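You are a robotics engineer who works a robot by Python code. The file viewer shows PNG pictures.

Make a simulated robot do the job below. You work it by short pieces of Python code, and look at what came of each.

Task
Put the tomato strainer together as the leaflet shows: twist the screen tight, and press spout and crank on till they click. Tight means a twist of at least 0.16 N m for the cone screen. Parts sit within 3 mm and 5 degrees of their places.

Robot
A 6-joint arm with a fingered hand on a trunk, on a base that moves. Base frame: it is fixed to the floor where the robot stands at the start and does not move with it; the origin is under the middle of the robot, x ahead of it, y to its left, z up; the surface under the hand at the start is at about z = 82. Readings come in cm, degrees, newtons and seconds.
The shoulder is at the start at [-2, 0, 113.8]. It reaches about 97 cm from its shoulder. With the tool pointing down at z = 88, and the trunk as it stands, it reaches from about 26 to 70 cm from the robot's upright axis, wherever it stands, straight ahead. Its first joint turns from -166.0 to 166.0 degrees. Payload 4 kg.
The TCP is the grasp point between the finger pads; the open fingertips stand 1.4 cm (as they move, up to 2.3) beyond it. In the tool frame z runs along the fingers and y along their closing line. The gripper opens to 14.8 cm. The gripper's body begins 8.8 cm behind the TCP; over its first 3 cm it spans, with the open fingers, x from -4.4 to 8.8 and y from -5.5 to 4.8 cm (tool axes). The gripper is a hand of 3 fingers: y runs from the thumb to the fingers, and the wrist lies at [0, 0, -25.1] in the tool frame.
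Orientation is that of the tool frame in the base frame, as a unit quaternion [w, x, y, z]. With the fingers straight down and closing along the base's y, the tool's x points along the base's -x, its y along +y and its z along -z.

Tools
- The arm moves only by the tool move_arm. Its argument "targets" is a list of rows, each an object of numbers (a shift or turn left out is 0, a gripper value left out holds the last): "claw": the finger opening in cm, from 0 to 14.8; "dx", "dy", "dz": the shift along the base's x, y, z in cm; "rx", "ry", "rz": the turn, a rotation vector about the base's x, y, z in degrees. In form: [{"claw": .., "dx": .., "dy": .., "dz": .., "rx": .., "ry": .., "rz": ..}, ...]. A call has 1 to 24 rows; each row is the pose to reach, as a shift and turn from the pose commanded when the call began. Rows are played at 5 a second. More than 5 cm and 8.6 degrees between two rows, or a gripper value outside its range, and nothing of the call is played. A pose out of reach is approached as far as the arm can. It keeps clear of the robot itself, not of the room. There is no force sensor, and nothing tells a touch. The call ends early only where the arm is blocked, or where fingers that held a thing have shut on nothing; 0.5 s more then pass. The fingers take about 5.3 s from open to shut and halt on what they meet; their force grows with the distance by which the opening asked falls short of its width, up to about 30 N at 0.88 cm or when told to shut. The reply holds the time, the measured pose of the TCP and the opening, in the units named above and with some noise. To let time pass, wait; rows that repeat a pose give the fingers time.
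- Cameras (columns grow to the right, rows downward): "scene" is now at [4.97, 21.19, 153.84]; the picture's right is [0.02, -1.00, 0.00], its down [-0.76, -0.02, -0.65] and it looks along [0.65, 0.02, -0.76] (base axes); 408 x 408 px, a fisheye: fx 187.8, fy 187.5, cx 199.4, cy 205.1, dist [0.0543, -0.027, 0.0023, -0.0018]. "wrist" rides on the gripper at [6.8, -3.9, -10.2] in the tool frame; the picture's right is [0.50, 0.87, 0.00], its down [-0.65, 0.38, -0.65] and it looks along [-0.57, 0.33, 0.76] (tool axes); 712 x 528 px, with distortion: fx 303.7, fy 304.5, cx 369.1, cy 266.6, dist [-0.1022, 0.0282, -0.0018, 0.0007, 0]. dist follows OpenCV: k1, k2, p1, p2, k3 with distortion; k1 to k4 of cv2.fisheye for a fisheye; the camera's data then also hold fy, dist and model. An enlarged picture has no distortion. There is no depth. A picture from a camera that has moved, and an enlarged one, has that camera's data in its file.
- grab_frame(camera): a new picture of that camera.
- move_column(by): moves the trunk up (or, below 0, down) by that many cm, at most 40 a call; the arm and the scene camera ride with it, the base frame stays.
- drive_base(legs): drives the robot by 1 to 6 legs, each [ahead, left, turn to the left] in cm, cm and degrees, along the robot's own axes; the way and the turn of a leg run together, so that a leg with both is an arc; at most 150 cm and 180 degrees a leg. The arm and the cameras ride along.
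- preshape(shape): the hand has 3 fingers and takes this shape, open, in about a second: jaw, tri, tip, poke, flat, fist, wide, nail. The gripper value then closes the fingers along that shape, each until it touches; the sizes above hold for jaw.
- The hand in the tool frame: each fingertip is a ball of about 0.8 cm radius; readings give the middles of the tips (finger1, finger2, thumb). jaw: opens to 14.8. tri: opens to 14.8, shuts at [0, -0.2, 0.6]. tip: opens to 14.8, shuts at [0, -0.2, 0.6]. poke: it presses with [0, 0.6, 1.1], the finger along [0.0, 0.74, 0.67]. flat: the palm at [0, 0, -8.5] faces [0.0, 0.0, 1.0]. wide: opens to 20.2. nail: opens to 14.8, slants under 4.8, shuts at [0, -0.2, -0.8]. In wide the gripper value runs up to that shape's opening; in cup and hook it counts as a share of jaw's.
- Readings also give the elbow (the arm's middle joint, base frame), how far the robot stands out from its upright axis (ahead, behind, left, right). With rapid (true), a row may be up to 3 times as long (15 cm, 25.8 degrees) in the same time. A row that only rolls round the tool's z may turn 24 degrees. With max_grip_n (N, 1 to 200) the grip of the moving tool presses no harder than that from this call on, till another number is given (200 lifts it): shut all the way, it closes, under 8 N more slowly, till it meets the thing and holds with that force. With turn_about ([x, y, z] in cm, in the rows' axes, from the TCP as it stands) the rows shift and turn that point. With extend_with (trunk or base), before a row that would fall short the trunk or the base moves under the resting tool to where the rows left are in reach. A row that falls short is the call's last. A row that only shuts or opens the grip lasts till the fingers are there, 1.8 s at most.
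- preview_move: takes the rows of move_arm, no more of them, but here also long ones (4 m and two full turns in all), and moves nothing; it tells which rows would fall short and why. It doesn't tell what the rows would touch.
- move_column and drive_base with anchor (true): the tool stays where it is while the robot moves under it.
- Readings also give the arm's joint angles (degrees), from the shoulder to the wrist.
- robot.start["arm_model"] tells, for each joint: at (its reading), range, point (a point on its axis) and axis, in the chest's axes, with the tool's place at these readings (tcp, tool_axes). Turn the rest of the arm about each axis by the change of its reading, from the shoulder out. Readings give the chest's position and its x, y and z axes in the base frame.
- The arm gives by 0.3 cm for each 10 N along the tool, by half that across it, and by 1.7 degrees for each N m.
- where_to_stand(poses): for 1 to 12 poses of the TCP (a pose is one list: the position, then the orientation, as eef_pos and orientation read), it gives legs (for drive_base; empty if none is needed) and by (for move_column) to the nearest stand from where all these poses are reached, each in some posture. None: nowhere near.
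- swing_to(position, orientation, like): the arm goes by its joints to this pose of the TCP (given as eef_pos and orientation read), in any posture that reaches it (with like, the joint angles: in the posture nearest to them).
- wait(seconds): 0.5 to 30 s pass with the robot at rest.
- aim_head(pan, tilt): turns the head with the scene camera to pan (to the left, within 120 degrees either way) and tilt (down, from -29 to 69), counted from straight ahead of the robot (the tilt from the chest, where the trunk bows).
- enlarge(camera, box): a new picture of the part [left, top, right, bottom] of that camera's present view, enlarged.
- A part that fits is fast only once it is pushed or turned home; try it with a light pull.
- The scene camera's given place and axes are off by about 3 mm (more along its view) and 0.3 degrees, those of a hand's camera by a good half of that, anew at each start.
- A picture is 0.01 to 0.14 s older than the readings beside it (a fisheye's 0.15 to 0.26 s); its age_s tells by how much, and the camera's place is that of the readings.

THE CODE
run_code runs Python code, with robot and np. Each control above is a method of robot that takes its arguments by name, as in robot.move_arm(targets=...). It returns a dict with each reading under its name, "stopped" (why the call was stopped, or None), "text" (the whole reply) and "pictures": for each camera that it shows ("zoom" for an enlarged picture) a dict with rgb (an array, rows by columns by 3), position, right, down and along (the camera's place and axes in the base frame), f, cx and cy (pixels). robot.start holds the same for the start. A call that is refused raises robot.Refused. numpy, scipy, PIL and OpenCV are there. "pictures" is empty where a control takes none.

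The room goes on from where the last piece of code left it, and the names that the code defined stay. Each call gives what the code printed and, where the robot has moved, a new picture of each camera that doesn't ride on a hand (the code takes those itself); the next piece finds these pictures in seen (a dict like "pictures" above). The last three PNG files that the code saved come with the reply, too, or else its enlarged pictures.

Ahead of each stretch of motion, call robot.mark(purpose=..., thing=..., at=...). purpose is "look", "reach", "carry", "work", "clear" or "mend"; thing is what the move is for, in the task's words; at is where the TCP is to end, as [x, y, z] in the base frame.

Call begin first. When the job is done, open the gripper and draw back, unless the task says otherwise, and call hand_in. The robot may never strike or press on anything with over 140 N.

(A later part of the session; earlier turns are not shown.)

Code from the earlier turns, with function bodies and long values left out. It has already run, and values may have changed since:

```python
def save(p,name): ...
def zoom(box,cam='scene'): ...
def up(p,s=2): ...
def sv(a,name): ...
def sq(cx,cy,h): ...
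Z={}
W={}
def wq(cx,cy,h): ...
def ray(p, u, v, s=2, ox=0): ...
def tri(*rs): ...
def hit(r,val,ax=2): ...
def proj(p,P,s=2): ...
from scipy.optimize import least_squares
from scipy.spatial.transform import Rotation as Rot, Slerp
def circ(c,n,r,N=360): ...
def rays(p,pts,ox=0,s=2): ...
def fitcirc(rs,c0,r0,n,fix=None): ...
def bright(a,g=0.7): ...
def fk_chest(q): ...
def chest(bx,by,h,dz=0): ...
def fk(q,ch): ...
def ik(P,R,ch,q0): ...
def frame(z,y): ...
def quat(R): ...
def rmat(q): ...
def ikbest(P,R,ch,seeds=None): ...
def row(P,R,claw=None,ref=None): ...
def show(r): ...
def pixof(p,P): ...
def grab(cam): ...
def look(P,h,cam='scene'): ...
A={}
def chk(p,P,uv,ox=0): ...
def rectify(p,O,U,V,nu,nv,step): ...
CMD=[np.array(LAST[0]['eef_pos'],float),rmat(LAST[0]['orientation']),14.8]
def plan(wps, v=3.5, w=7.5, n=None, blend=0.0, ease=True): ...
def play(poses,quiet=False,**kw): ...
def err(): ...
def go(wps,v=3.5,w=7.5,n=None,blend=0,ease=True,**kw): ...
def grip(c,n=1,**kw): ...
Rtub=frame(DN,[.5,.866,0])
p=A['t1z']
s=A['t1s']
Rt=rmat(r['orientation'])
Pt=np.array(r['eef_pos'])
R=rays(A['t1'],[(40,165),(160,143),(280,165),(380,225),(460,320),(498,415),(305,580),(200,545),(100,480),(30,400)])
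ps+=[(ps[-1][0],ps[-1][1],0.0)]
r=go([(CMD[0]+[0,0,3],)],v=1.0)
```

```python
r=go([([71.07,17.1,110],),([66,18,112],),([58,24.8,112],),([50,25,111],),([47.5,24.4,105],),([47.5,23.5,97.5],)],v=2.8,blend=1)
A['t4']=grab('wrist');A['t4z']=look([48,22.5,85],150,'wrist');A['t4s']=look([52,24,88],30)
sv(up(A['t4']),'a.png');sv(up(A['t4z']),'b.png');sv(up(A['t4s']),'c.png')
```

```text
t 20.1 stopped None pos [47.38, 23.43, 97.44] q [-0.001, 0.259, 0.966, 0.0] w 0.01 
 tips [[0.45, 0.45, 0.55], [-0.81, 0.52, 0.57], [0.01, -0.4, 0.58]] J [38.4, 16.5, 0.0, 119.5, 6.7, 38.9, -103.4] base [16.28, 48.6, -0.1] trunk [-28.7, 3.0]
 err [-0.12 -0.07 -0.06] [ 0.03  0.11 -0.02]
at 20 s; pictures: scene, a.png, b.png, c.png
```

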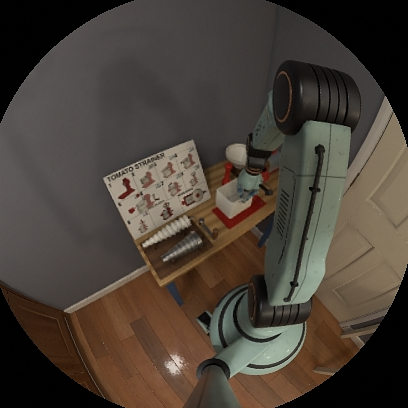

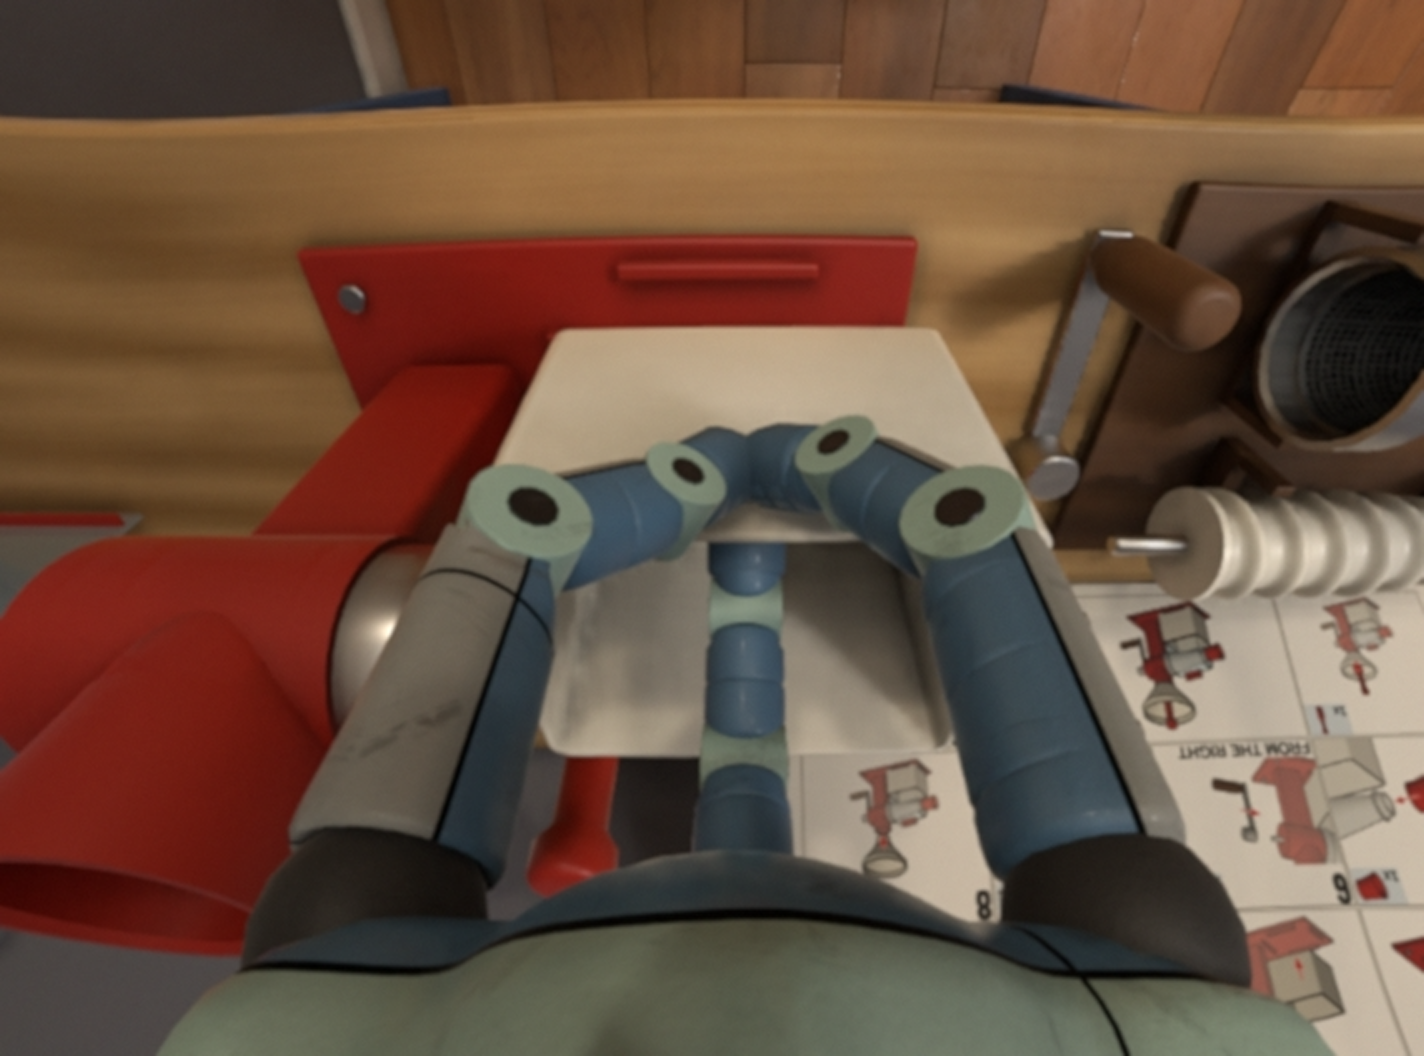

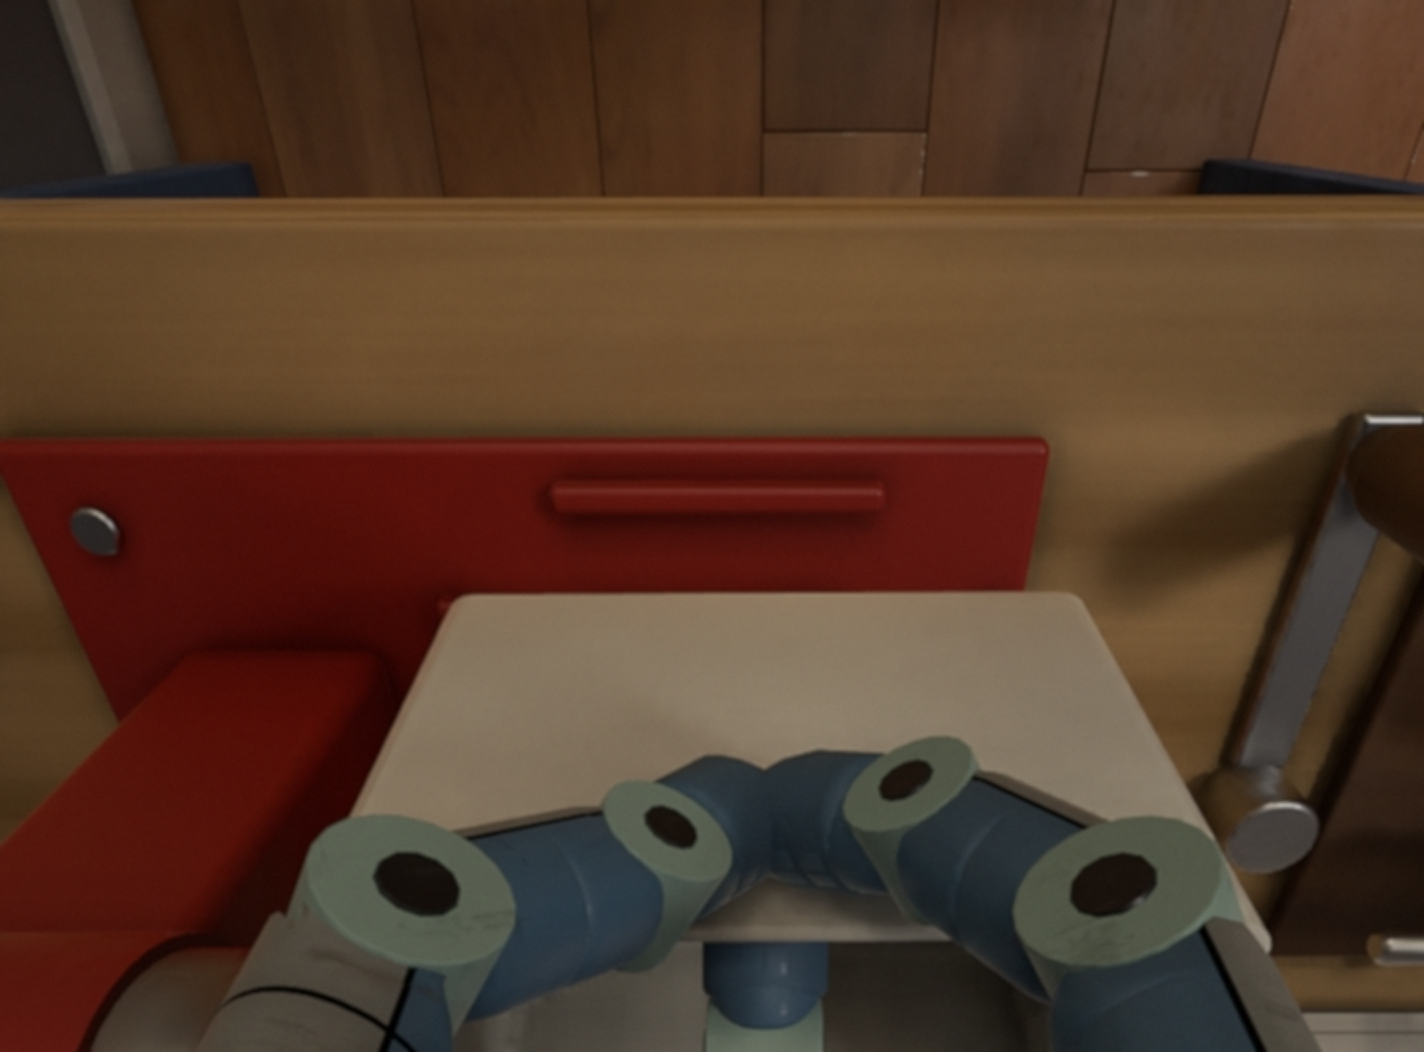

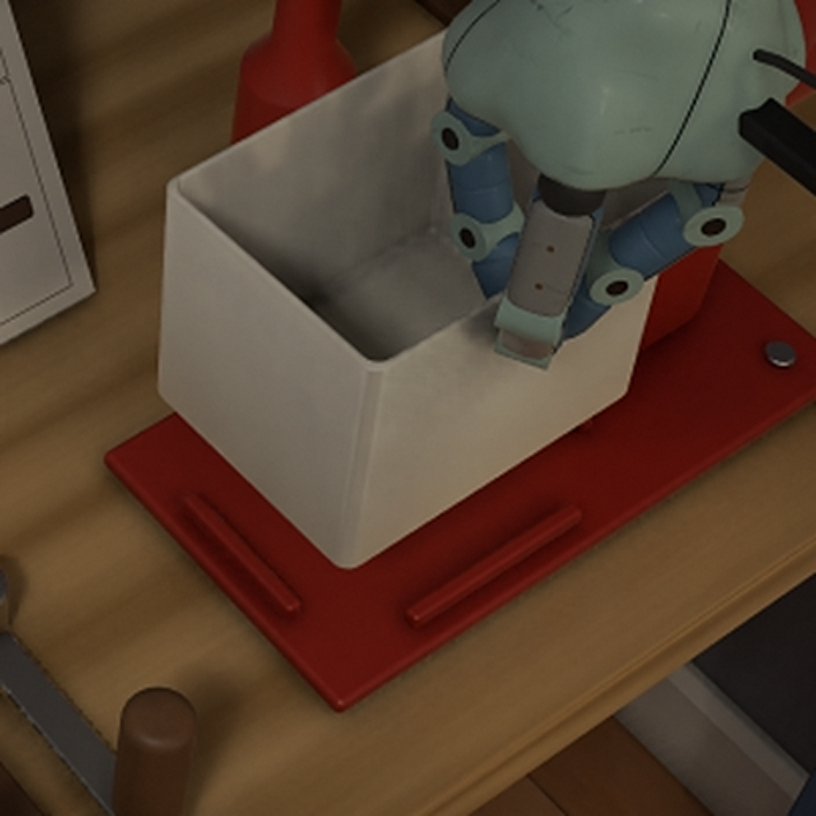

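```python
OBS=[]
def ob(p,cam,stand,d,ox=0,s=2,sig=2.0):
    p['cam']=cam;p['stand']=stand
    for n,(u,v) in d.items(): OBS.append((n,p,u-ox,v,s,sig))
ob(Z['base'],'s',0,dict(bolt=(645,642),pNR=(695,688),pNL=(59,678),pFL=(84,419),pFR=(663,428),leafBR=(194,308)))
ob(W['body'],'w',0,dict(bolt=(576,153),pNR=(550,58),pNL=(1186,456),pFL=(972,713),pFR=(395,416),leafBR=(797,778),hub=(1178,771)))
ob(Z['crank'],'s',0,dict(hub=(1326,226),armend=(1279,587),shaft=(1234,113),bNR=(1177,646)),ox=816)
ob(W['left'],'w',0,dict(hub=(340,492),armend=(633,120),shaft=(394,652),bNR=(775,105)))
ob(Z['tub'],'s',0,dict(pl=(1179,242)),ox=816,sig=3);ob(W['tub'],'w',0,dict(pl=(957,730),hsL=(527,148)),sig=4)
ob(W['hop'],'w',0,dict(hsR=(607,54),hsL=(1052,258)),sig=3);ob(Z['hop'],'s',0,dict(hsR=(503,655)),sig=3)
ob(Z['left'],'s',0,dict(bNL=(44,588),leafBL=(188,210),bFR=(700,263)))
ob(A['rack'],'s',1,dict(hub=(630,191),pFL=(727,99),armend=(765,379),bNR=(749,437),bNL=(224,797),bFL=(21,430)))
ob(A['tub'],'s',1,dict(pl=(1314,244),leafBR=(1060,708),hsL=(1441,420),hsR=(1622,324)),ox=816,sig=3)
ob(A['w'],'w',1,dict(leafBR=(237,1),leafBL=(801,318),bNL=(981,14)),sig=2);ob(A['wauger'],'w',1,dict(bFL=(1180,981)),sig=4)
ob(A['t1'],'w',1,dict(pl=(707,178),leafBR=(940,112),hsL=(469,192)),sig=2.5);ob(A['t3'],'w',1,dict(leafBR=(1019,140),hsL=(389,245),hsR=(133,257)))
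ob(A['t4'],'w',1,dict(pNR=(300,251),bNR=(1196,184),shaft=(1111,545),armend=(1116,234)),sig=1.5)
ob(A['t4z'],'w',1,dict(bolt=(93,532),pNL=(1047,441),hub=(1271,837)))
ob(A['t4s'],'s',1,dict(bolt=(780,352),pNL=(338,706),pFL=(105,457),leafBR=(95,290)))
def corr(p,X):
    e=X[p['cam']];M=np.stack([p['right'],p['down'],p['along']],1)
    M2=M@Rot.from_rotvec(np.radians(e[3:6])).as_matrix();pos=p['position']+M@e[:3]
    st=X.get(p['stand'],np.zeros(3));Rz=Rot.from_euler('z',st[2],degrees=True).as_matrix();c=np.array([52,15,0])
    M2=Rz@M2;pos=Rz@(pos-c)+c+[st[0],st[1],0]
    q=dict(p);q.update(position=pos,right=M2[:,0],down=M2[:,1],along=M2[:,2]);return q
def bundle(cur):
    global CAL,PT
    names=sorted({o[0] for o in OBS if sum(1 for b in OBS if b[0]==o[0])>1});obs=[o for o in OBS if o[0] in names]
    stands=sorted({o[1]['stand'] for o in obs}-{cur})
    P0=[tri(*[ray(o[1],o[2],o[3],o[4]) for o in obs if o[0]==n])[0] for n in names]
    def unpack(x):
        X={'s':x[:6],'w':x[6:12]};k=12
        for s_ in stands: X[s_]=x[k:k+3];k+=3
        return X,dict(zip(names,x[k:].reshape(-1,3)))
    def f(x):
        X,P=unpack(x);res=[];cc={}
        for n,p,u,v,s_,sig in obs:
            if id(p) not in cc: cc[id(p)]=corr(p,X)
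            res+=list((proj(cc[id(p)],P[n],s_)[0]-[u,v])/sig)
        res+=list(X['s']/[.2,.2,.35,.2,.2,.2])+list(X['w']/[.11,.11,.2,.11,.11,.11])
        for s_ in stands: res+=list(X[s_]/[.4,.4,.3])
        return np.array(res)
    s=least_squares(f,np.r_[np.zeros(12+3*len(stands)),np.ravel(P0)])
    CAL,PT=unpack(s.x);print(CAL,'rms',np.sqrt((s.fun**2).mean()))
    rr=s.fun[:2*len(obs)].reshape(-1,2)
    for o,e in zip(obs,rr):
        if np.abs(e).max()>1.6: print('  big',o[0],o[1]['cam'],o[1]['stand'],e)
    print({k:list(np.round(v,2).tolist()) for k,v in PT.items()})
bundle(1)
STAND=1
def C(p,cam=None,stand=None):
    p.setdefault('cam',cam or ('s' if p['rgb'].shape[1]==408 else 'w'));p.setdefault('stand',STAND if stand is None else stand);return corr(p,CAL)
for d in (Z,W):
    for p in d.values(): C(p,stand=0)
for p in A.values(): C(p)
s=C(A['t4s']);w=C(A['t4z']);wf=C(A['t4'])
print('rib L',tri(ray(s,412,614),ray(w,883,497),ray(C(Z['base']),160,646)),'rib R',tri(ray(s,578,512),ray(w,553,497),ray(C(Z['base']),356,650)))
print('left rib',tri(ray(s,295,606),ray(C(Z['base']),88,590),ray(C(W['body']),1108,534)),tri(ray(s,190,496),ray(C(Z['base']),97,474),ray(C(W['body']),1010,650)))
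print('far rib',tri(ray(C(Z['base']),171,428),ray(C(W['body']),912,664)),'right rib',tri(ray(C(Z['base']),431,594),ray(C(W['body']),784,343)))
print('tub NL bottom',tri(ray(s,350,568),ray(w,1077,595)),'NL top',tri(ray(s,373,369),ray(w,1268,942)),'FL top',tri(ray(s,169,181),ray(wf,948,752)),'NR bottom',tri(ray(s,627,395),ray(w,457,597)))
```

```text
{'s': array([ 0.03, -0.  , -0.67,  0.08,  0.01, -0.01]), 'w': array([-0.02,  0.01,  0.22,  0.12, -0.28, -0.17]), 0: array([ 0.02, -0.09, -0.01])} rms 0.6082779446269505
  big hsR s 0 [-2.39  0.12]
  big shaft w 1 [1.73 0.05]
{'armend': [45.76, 38.33, 82.18], 'bFL': [62.33, 66.73, 82.67], 'bNL': [43.45, 66.53, 82.79], 'bNR': [43.81, 40.72, 82.39], 'bolt': [48.18, 6.85, 82.95], 'hsL': [68.87, 4.38, 82.33], 'hsR': [68.79, -5.43, 82.51], 'hub': [56.35, 38.28, 84.24], 'leafBL': [65.51, 67.8, 82.34], 'leafBR': [65.71, 25.81, 82.32], 'pFL': [59.21, 30.29, 82.24], 'pFR': [58.96, 5.04, 82.89], 'pNL': [46.28, 30.22, 82.27], 'pNR': [46.31, 5.06, 82.54], 'pl': [65.72, 16.45, 99.1], 'shaft': [58.2, 40.79, 87.02]}
rib L (array([47.25, 26.24, 83.26]), 0.06) rib R (array([47.25, 18.41, 83.15]), 0.16)
left rib (array([49.8 , 29.32, 83.28]), 0.06) (array([55.61, 29.35, 83.18]), 0.08)
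far rib (array([58.04, 26.33, 83.35]), 0.04) right rib (array([49.76, 15.38, 83.6 ]), 0.03)
tub NL bottom (array([47.55, 29.65, 88.49]), 0.04) NL top (array([48.24, 29.86, 98.2 ]), 0.05) FL top (array([57.75, 29.92, 97.78]), 0.14) NR bottom (array([47.58, 17.24, 88.47]), 0.01)
at 20 s; pictures: none, as the robot has not moved
```

```python
Rt2=Rot.from_euler('y',-2.7,degrees=True).as_matrix()@Rtub
r=go([([47.2,22.9,94.2],Rt2),([47.2,22.37,92.9],Rt2)],v=1.3)
A['t5z']=look([48,22.5,86],130,'wrist');A['t5s']=look([52,24,86],22)
sv(up(A['t5z']),'b.png');sv(up(A['t5s']),'c.png')
```

```text
t 21.5 stopped None pos [47.04, 22.38, 93.11] q [0.023, 0.258, 0.966, 0.005] w 0.01 
 tips [[0.45, 0.45, 0.55], [-0.81, 0.52, 0.57], [0.01, -0.4, 0.58]] J [40.4, 21.5, 0.0, 122.0, 12.4, 29.8, -110.7] base [16.28, 48.6, -0.1] trunk [-28.7, 3.0]
 err [-0.16  0.01  0.21] [-0.13  0.01  0.09]
at 22 s; pictures: scene, b.png, c.png
```

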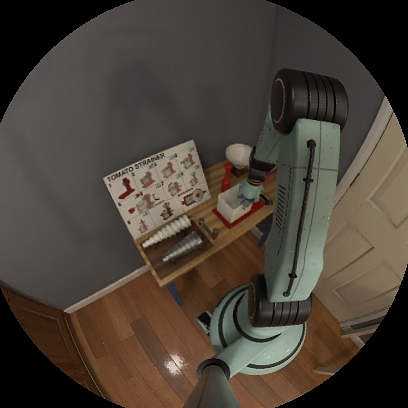

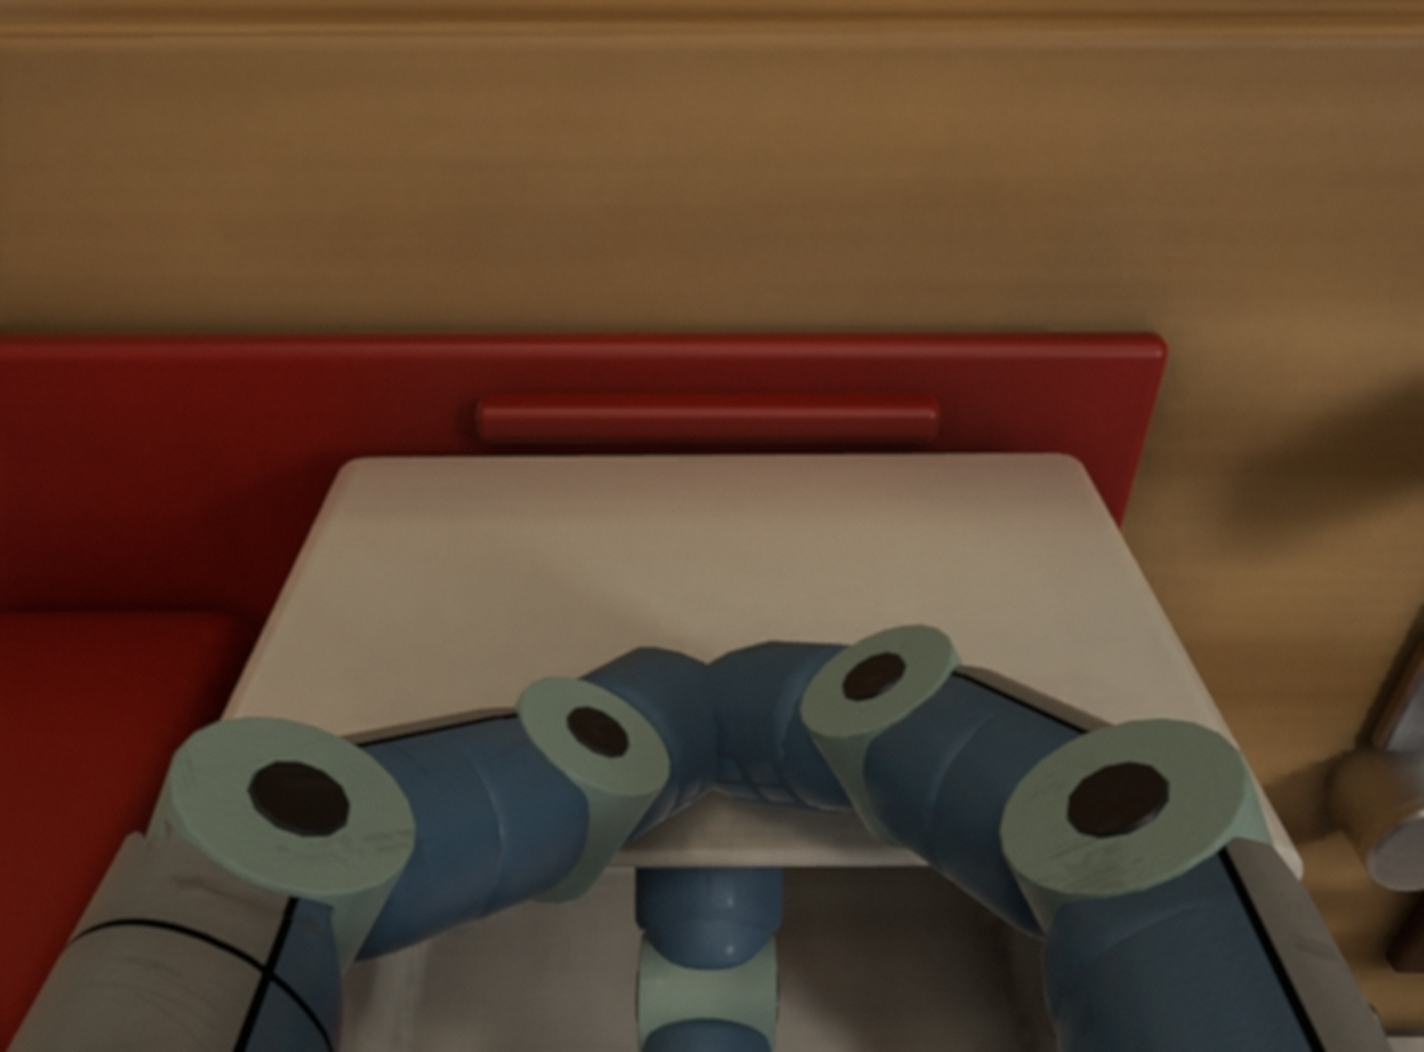

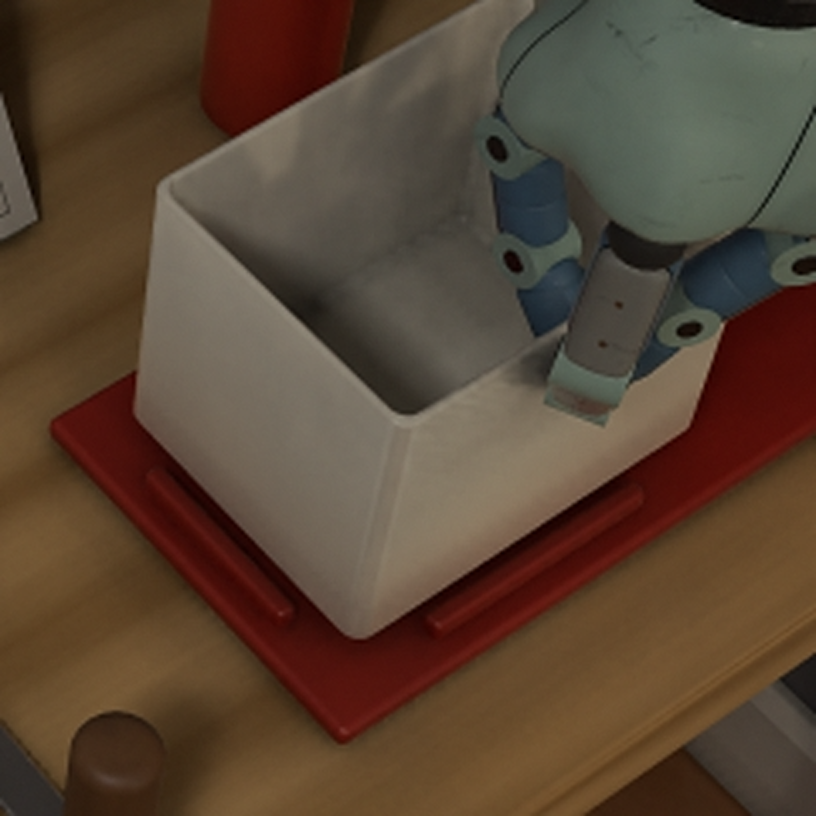

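```python
s=C(A['t5s']);w=C(A['t5z'])
print('rib L',tri(ray(s,432,622),ray(w,938,420)),'rib R',tri(ray(s,640,489),ray(w,478,422)))
print('tub NL',tri(ray(s,362,638),ray(w,1078,457)),'NR',tri(ray(s,690,429),ray(w,345,461)),'top NL',tri(ray(s,404,424),ray(w,1299,866)))
print('rib edges',hit(ray(w,710,442),83.2),hit(ray(w,710,405),83.2),'tub edge',hit(ray(w,710,455),84.1),hit(ray(w,400,458),84.1),hit(ray(w,1040,453),84.1))
print('left edge',hit(ray(s,150,430),84.1),hit(ray(s,330,623),84.1),'left rib',hit(ray(s,160,467),83.2),hit(ray(s,295,606),83.2))
print(hit(ray(s,160,184),93.9))
```

```text
rib L (array([47.17, 26.29, 83.22]), 0.06) rib R (array([47.27, 18.29, 83.02]), 0.02)
tub NL (array([47.54, 28.62, 83.95]), 0.1) NR (array([47.77, 15.96, 83.51]), 0.04) top NL (array([47.77, 28.81, 93.66]), 0.06)
rib edges [47.51 22.36 83.2 ] [46.86 22.35 83.2 ] tub edge [47.34 22.35 84.1 ] [47.4 17.1 84.1] [47.29 27.9  84.1 ]
left edge [56.38 29.01 84.1 ] [48.46 29.06 84.1 ] left rib [55.66 29.12 83.2 ] [49.81 29.02 83.2 ]
[57.27 28.94 93.9 ]
at 22 s; pictures: none, as the robot has not moved
```

```python
Rt3=Rot.from_euler('z',-.4,degrees=True).as_matrix()@Rot.from_euler('y',-3.0,degrees=True).as_matrix()@Rtub
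r=go([([47.48,22.3,92.65],Rt3),([47.48,22.3,91.8],Rt3)],v=.35)
A['t6z']=look([48,22.5,86],130,'wrist');A['t6s']=look([52,24,86],22)
sv(up(A['t6z']),'b.png');sv(up(A['t6s']),'c.png')
```

```text
t 22.7 stopped None pos [47.36, 22.21, 91.87] q [0.026, 0.263, 0.964, 0.007] w 0.01 
 tips [[0.45, 0.45, 0.55], [-0.81, 0.52, 0.57], [0.01, -0.4, 0.58]] J [40.3, 23.1, 0.0, 121.7, 13.4, 28.3, -111.3] base [16.29, 48.6, -0.1] trunk [-28.7, 3.0]
 err [-0.12 -0.09  0.07] [ 0.02 -0.09 -0.12]
at 23 s; pictures: scene, b.png, c.png
```

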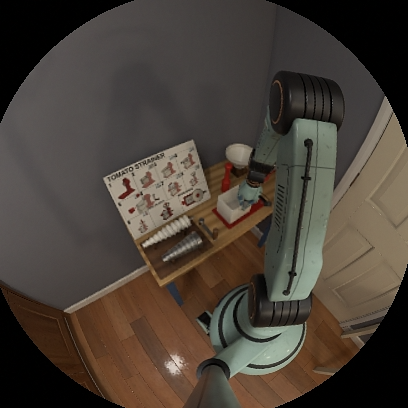

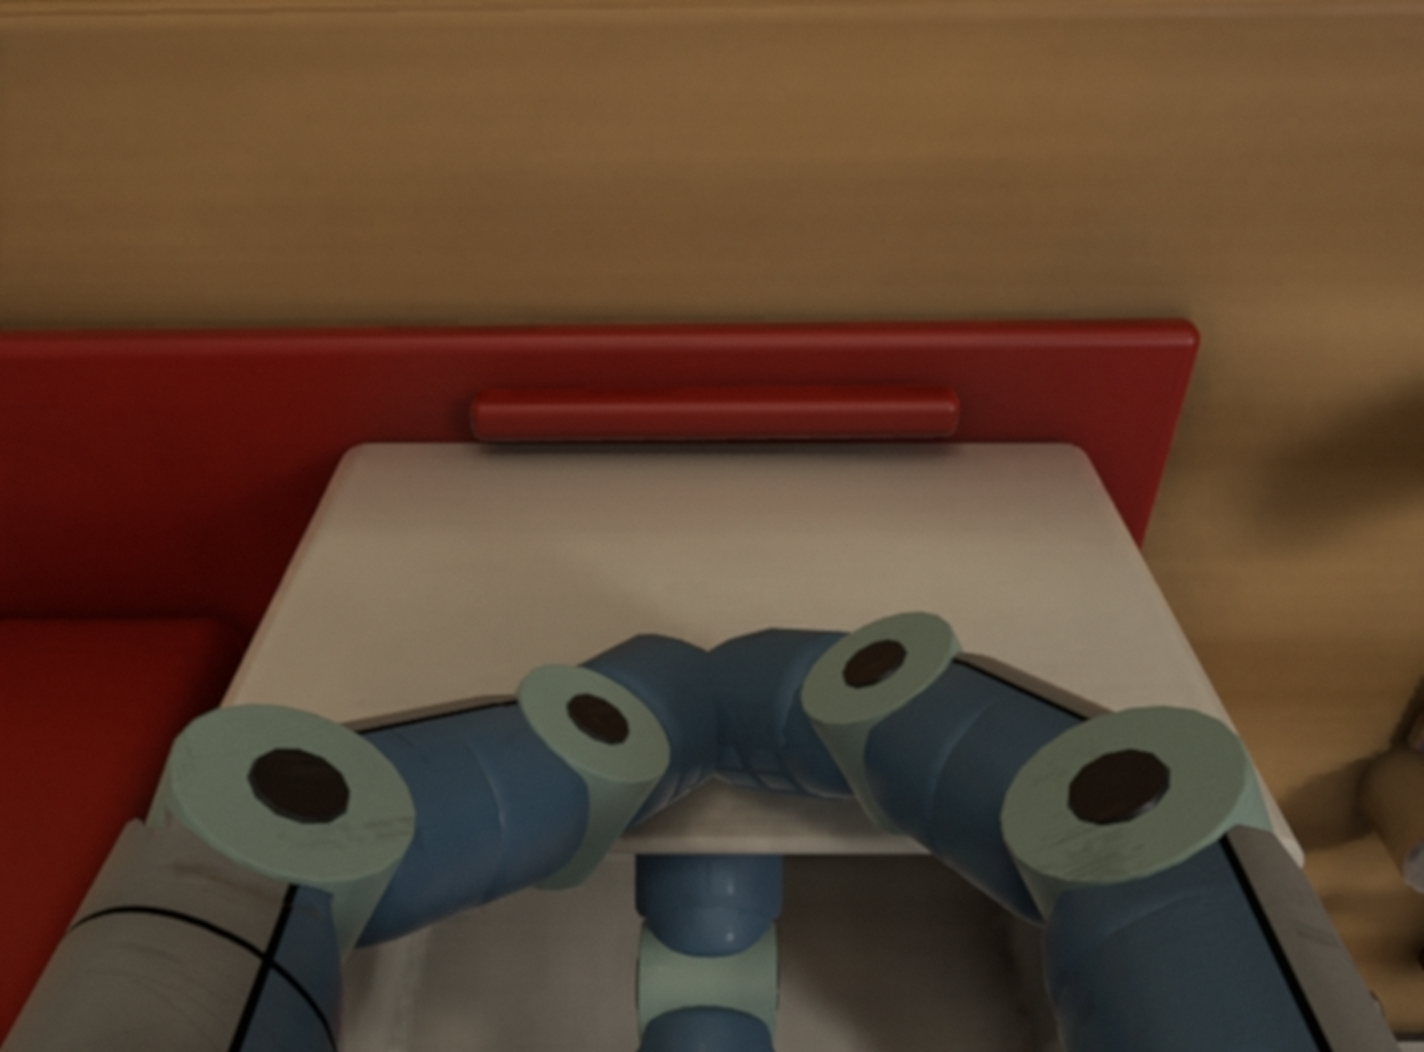

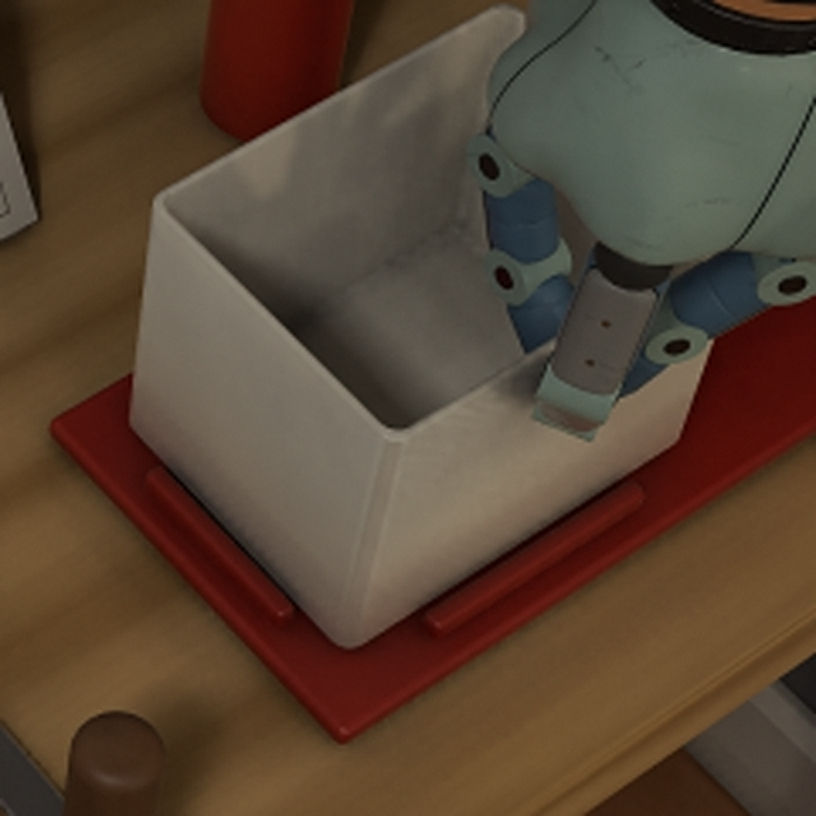

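```python
wa=C(A['wauger']);sr=C(A['rack']);zl=C(Z['left']);zt=C(Z['atip']);zn=C(Z['nose'])
print('auger tip',fitcirc(rays(wa,[(1310,805),(1295,848),(1258,888),(1302,790)])+rays(sr,[(46,430),(70,472)])+rays(zt,[(1046,405),(1055,370),(1060,436)],ox=816),[58,65.4,87.3],1,[0,1,0]))
print('auger end',fitcirc(rays(wa,[(215,290),(230,180),(262,80),(300,10)])+rays(C(W['left']),[(420,715),(450,645),(530,603),(583,660),(545,755),(465,800)])+rays(sr,[(474,143),(505,170),(531,235)])+rays(C(Z['crank']),[(1105,17),(1131,70),(1125,160),(1098,207)],ox=816),[58,44.2,87.3],2.5,[0,1,0]))
print('prong near',tri(ray(wa,1180,640),ray(sr,166,434),ray(zt,1180,459,ox=816)),'far',tri(ray(wa,1068,832),ray(sr,122,362)))
print('screen tip',fitcirc(rays(sr,[(233,548),(243,585),(270,618),(258,583)])+rays(zn,[(311,390),(317,345),(320,445)])+rays(wa,[(1383,307)]),[48,62,87.3],1.7,[0,1,0]))
print('screen mouth',fitcirc(rays(C(W['left']),[(710,505),(735,420),(800,350),(890,316),(970,335),(1000,400),(975,490),(900,570),(810,602),(740,580)])+rays(C(Z['crank']),[(985,258),(1015,290),(1025,370),(1010,480),(975,540),(945,505),(940,420),(955,310)],ox=816)+rays(sr,[(560,294),(600,330),(635,390),(645,430)]),[48,45.5,88],3.5,[0,1,0]))
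R=rays(C(W['tub']),[(1352,50),(1343,120),(1310,205),(1270,275),(1225,330),(1195,348)])+rays(C(Z['tub']),[(1222,512),(1216,560),(1215,640),(1218,700),(1226,738)],ox=816)+rays(C(A['tub']),[(1544,460),(1552,510),(1590,565),(1555,418)],ox=816)
print('collar',fitcirc(R,[52.3,15.7,98.4],3,[0,1,0]))
R=rays(C(W['tub']),[(735,262),(760,350),(860,440),(985,466),(1100,435),(1175,355),(1195,280),(950,78),(850,98),(1080,112)])+rays(C(Z['tub']),[(1303,440),(1340,382),(1420,358),(1330,500),(1400,538)],ox=816)+rays(C(A['t4']),[(100,948),(200,955),(10,932),(30,864),(130,872)])
print('throat',fitcirc(R,[52,10,104],3,[0,0,1]))
Rax=frame([0,-1,0],[0,0,-1])
for P in ([58,70,87.3],[58,68,87.3],[58,62.3,87.3],[58,62.3,93],[52.6,38,98],[52.6,25,98],[48.2,66,87.3]): print(P,*ikbest(np.array(P),Rax,chest(16,48.9,0)))
```

```text
auger tip (array([58.  , 65.81, 87.05,  1.06]), 0.093)
auger end (array([58.18, 44.38, 86.91,  2.73]), 0.164)
prong near (array([56.04, 61.89, 87.02]), 0.06) far (array([60.06, 61.89, 87.16]), 0.01)
screen tip (array([48.49, 61.95, 87.01,  2.01]), 0.21)
screen mouth (array([48.43, 45.77, 87.04,  3.69]), 0.128)
collar (array([52.69, 15.66, 97.85,  2.97]), 0.188)
throat (array([ 52.66,  10.9 , 104.44,   3.14]), 0.068)
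[58, 70, 87.3] 2.28 [-44.93  80.17   0.    57.17 -54.62 115.   -26.72]
[58, 68, 87.3] 1.32 [-43.53  79.94   0.    58.68 -55.03 115.   -25.99]
[58, 62.3, 87.3] 0.0 [-39.43  77.16   0.    67.14 -56.26 111.75 -22.22]
[58, 62.3, 93] 0.0 [-39.84  69.08   0.    74.1  -56.25 112.57 -23.08]
[52.6, 38, 98] 0.0 [-19.46  49.39   0.   117.18 -71.03  94.43  -5.88]
[52.6, 25, 98] 0.0 [ -1.71  48.2    0.   121.77 -88.31  90.3   -3.22]
[48.2, 66, 87.3] 0.0 [-48.69  74.04   0.    78.86 -44.63 110.01 -11.86]
at 23 s; pictures: none, as the robot has not moved
```

```python
def rot(ax,a): return Rot.from_euler(ax,a,degrees=True).as_matrix()
def mix(Ra,Rb,t): return Slerp([0,1],Rot.from_matrix(np.array([Ra,Rb])))(t).as_matrix()
Rau=rot('z',3)@Rax
wps=[([47.8,23.5,98],Rt3,3.4),([52,40,103],mix(Rt3,Rau,.4),5.6),([57.5,61,99],mix(Rt3,Rau,.95),5.6),([58.1,63.6,92],Rau,5.6)]
print(robot.preview_move(targets=[row(*w_) for w_ in wps]+[row([58.1,63.6,87],Rau)])['text'])
robot.mark(purpose='clear',thing='tub',at=[47.8,23.5,98])
grip(2.6,quiet=True)
robot.mark(purpose='reach',thing='auger',at=[58.1,63.6,87])
r=go(wps,blend=1)
A['a1']=grab('wrist');A['a1z']=look([58,58,87],130,'wrist');A['a1s']=look([57,58,88],26);A['a1t']=look([52,22,90],26)
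sv(up(A['a1']),'a.png');sv(up(A['a1z']),'b.png');sv(np.hstack([up(A['a1s']),up(A['a1t'])]),'c.png')
```

```text
every row is in reach
fingertips at the last pose, as now bent (base frame): [[57.6, 63.0, 86.7], [58.9, 63.1, 86.5], [58.1, 63.1, 87.5]]
t 28.0 stopped None pos [58.04, 63.73, 92.0] q [0.02, -0.017, 0.708, -0.706] w 5.46 
 tips [[3.12, 1.81, 0.63], [-3.1, 1.7, 0.62], [0.01, -3.52, 0.54]] J [-41.5, 70.2, 0.0, 73.4, -57.4, 111.8, -23.0] base [16.28, 48.6, -0.1] trunk [-28.7, 3.0]
 err [-0.06  0.13  0.  ] [ 0.17 -0.24 -0.  ]
at 28 s; pictures: scene, a.png, b.png, c.png
```

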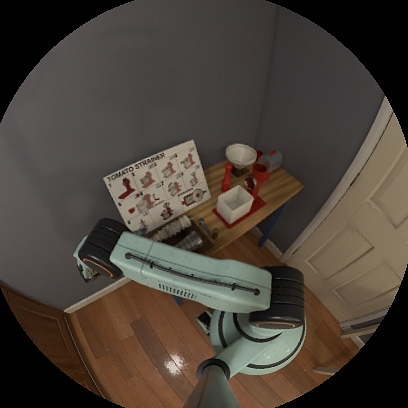

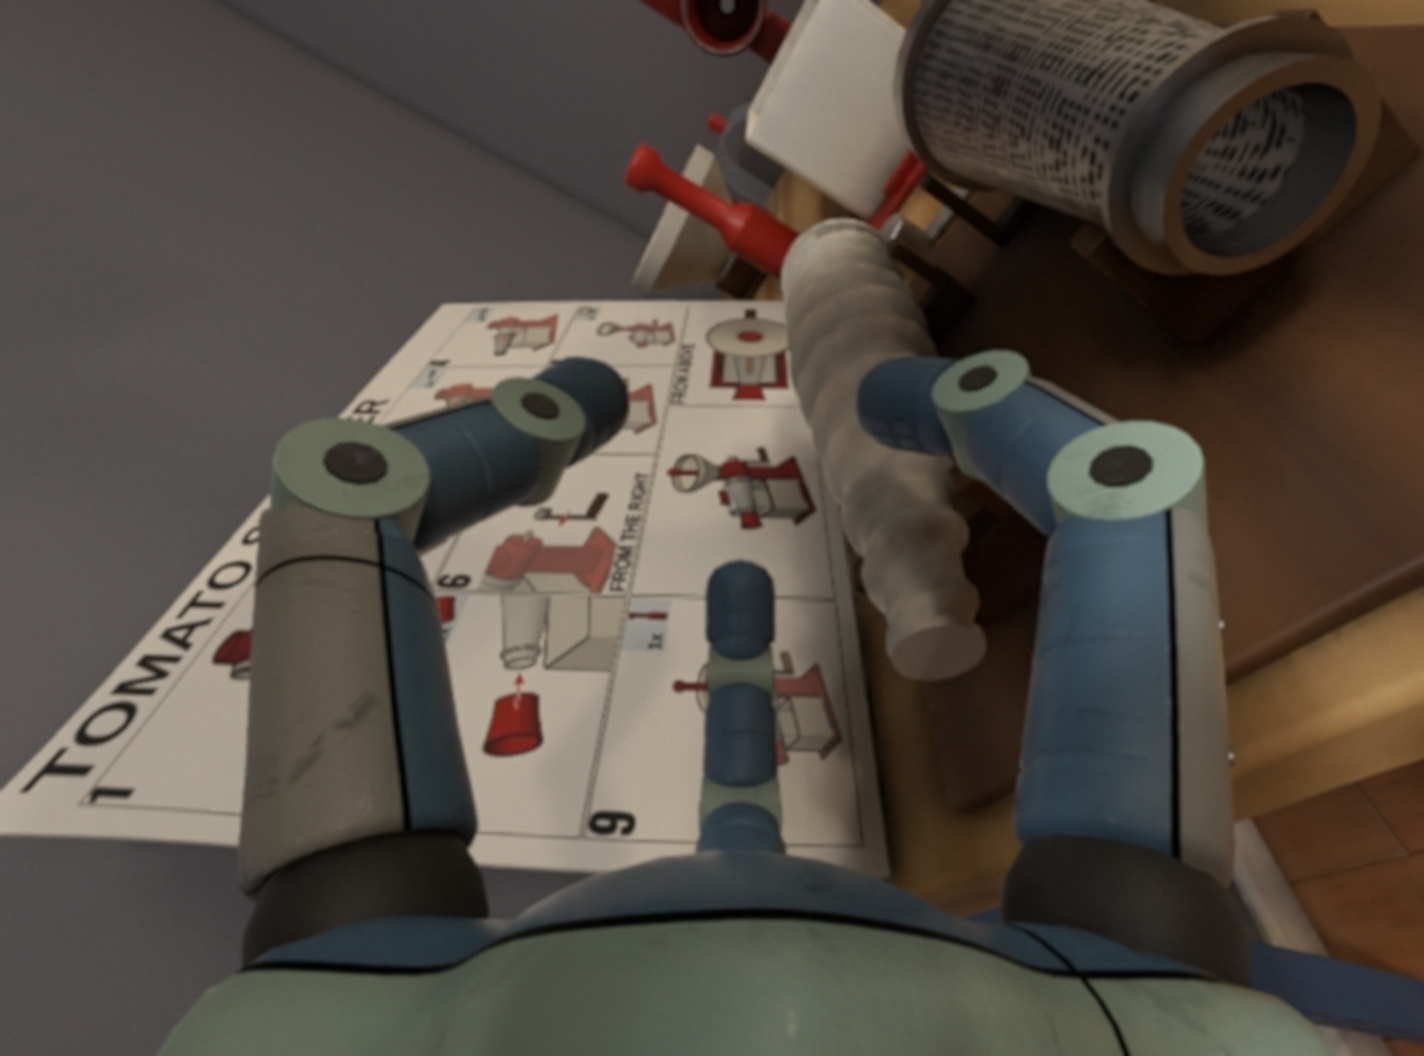

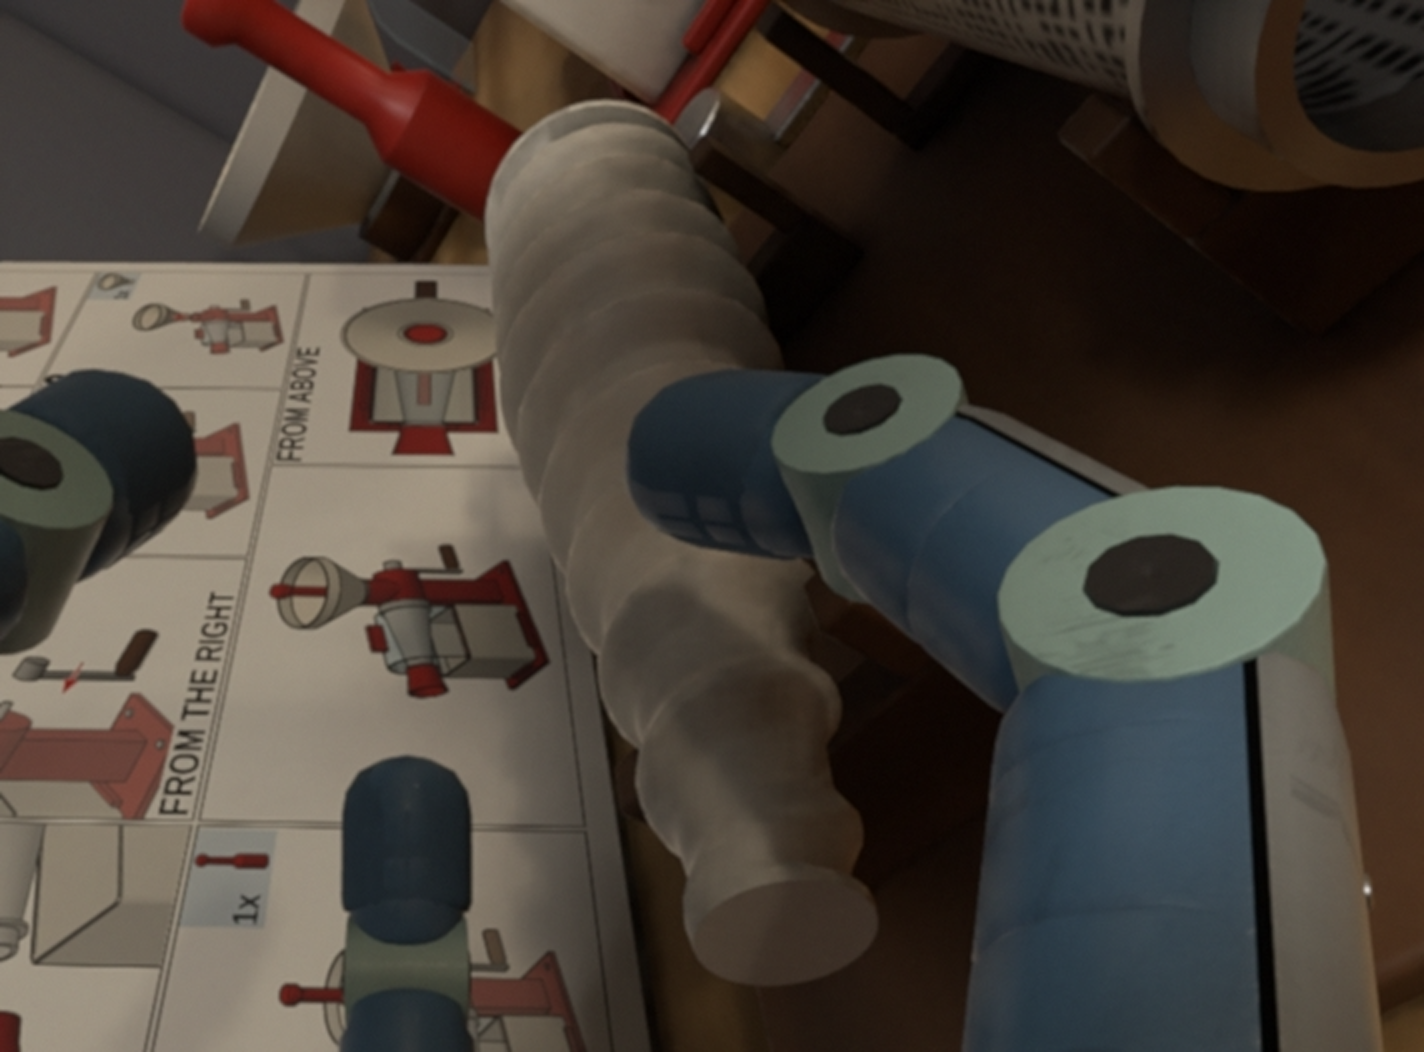

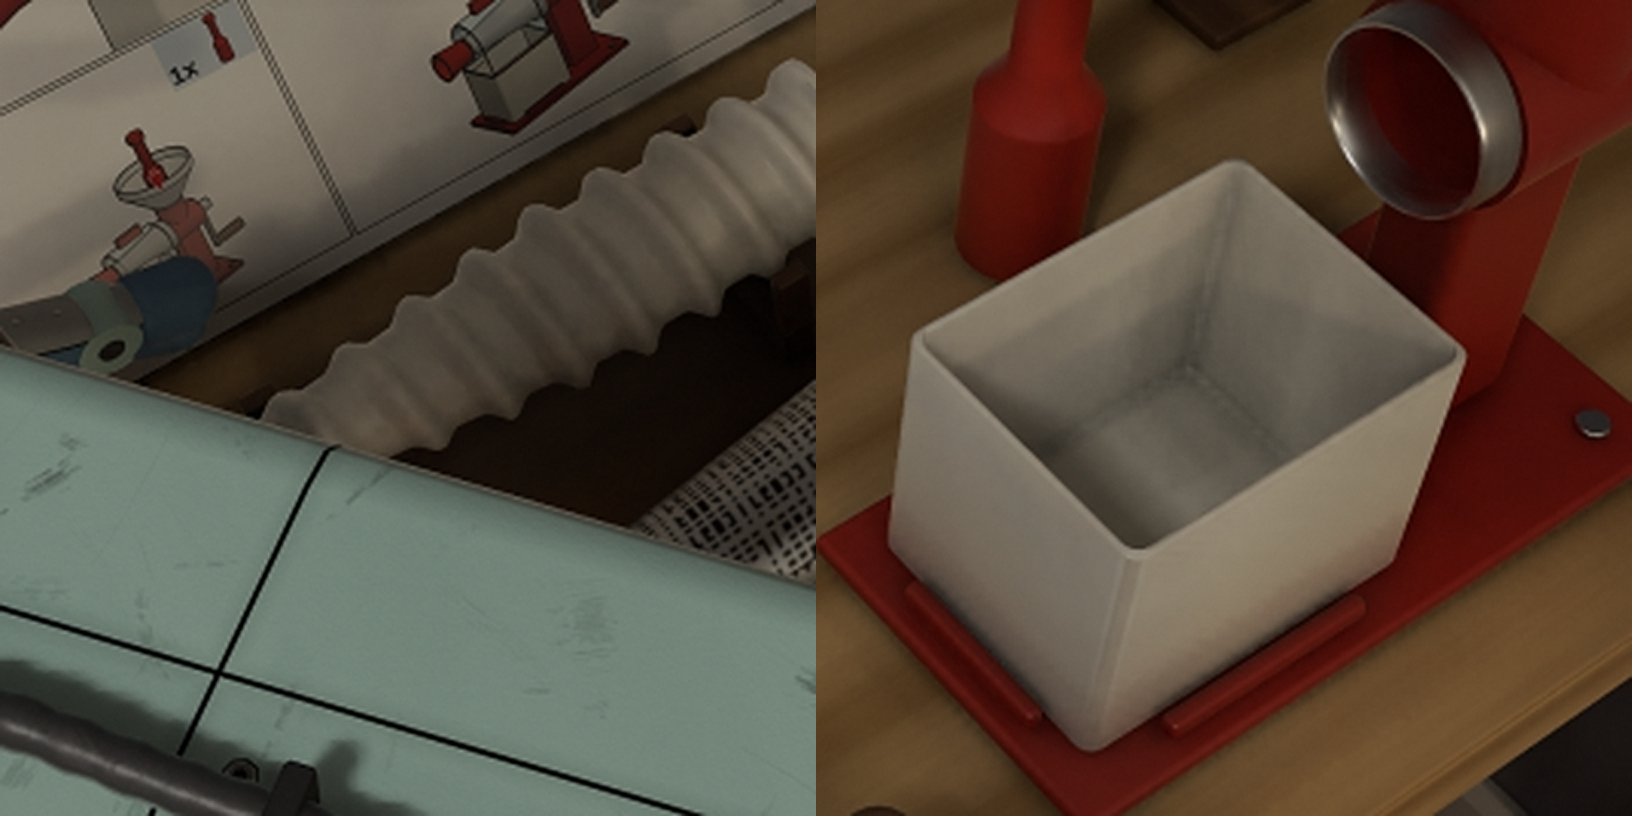

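```python
A['a1c']=look([52.7,15.6,97.9],40,'wrist');A['a1n']=look([48.4,60,87],110,'wrist');A['a1cs']=look([52.7,13,99],14);A['a1g']=look([68,-12,90],24)
sv(bright(up(A['a1c'])),'a.png');sv(bright(up(A['a1n'])),'b.png');sv(bright(np.hstack([up(A['a1cs']),up(A['a1g'])])),'c.png')
```

```text
at 28 s; pictures: a.png, b.png, c.png
```

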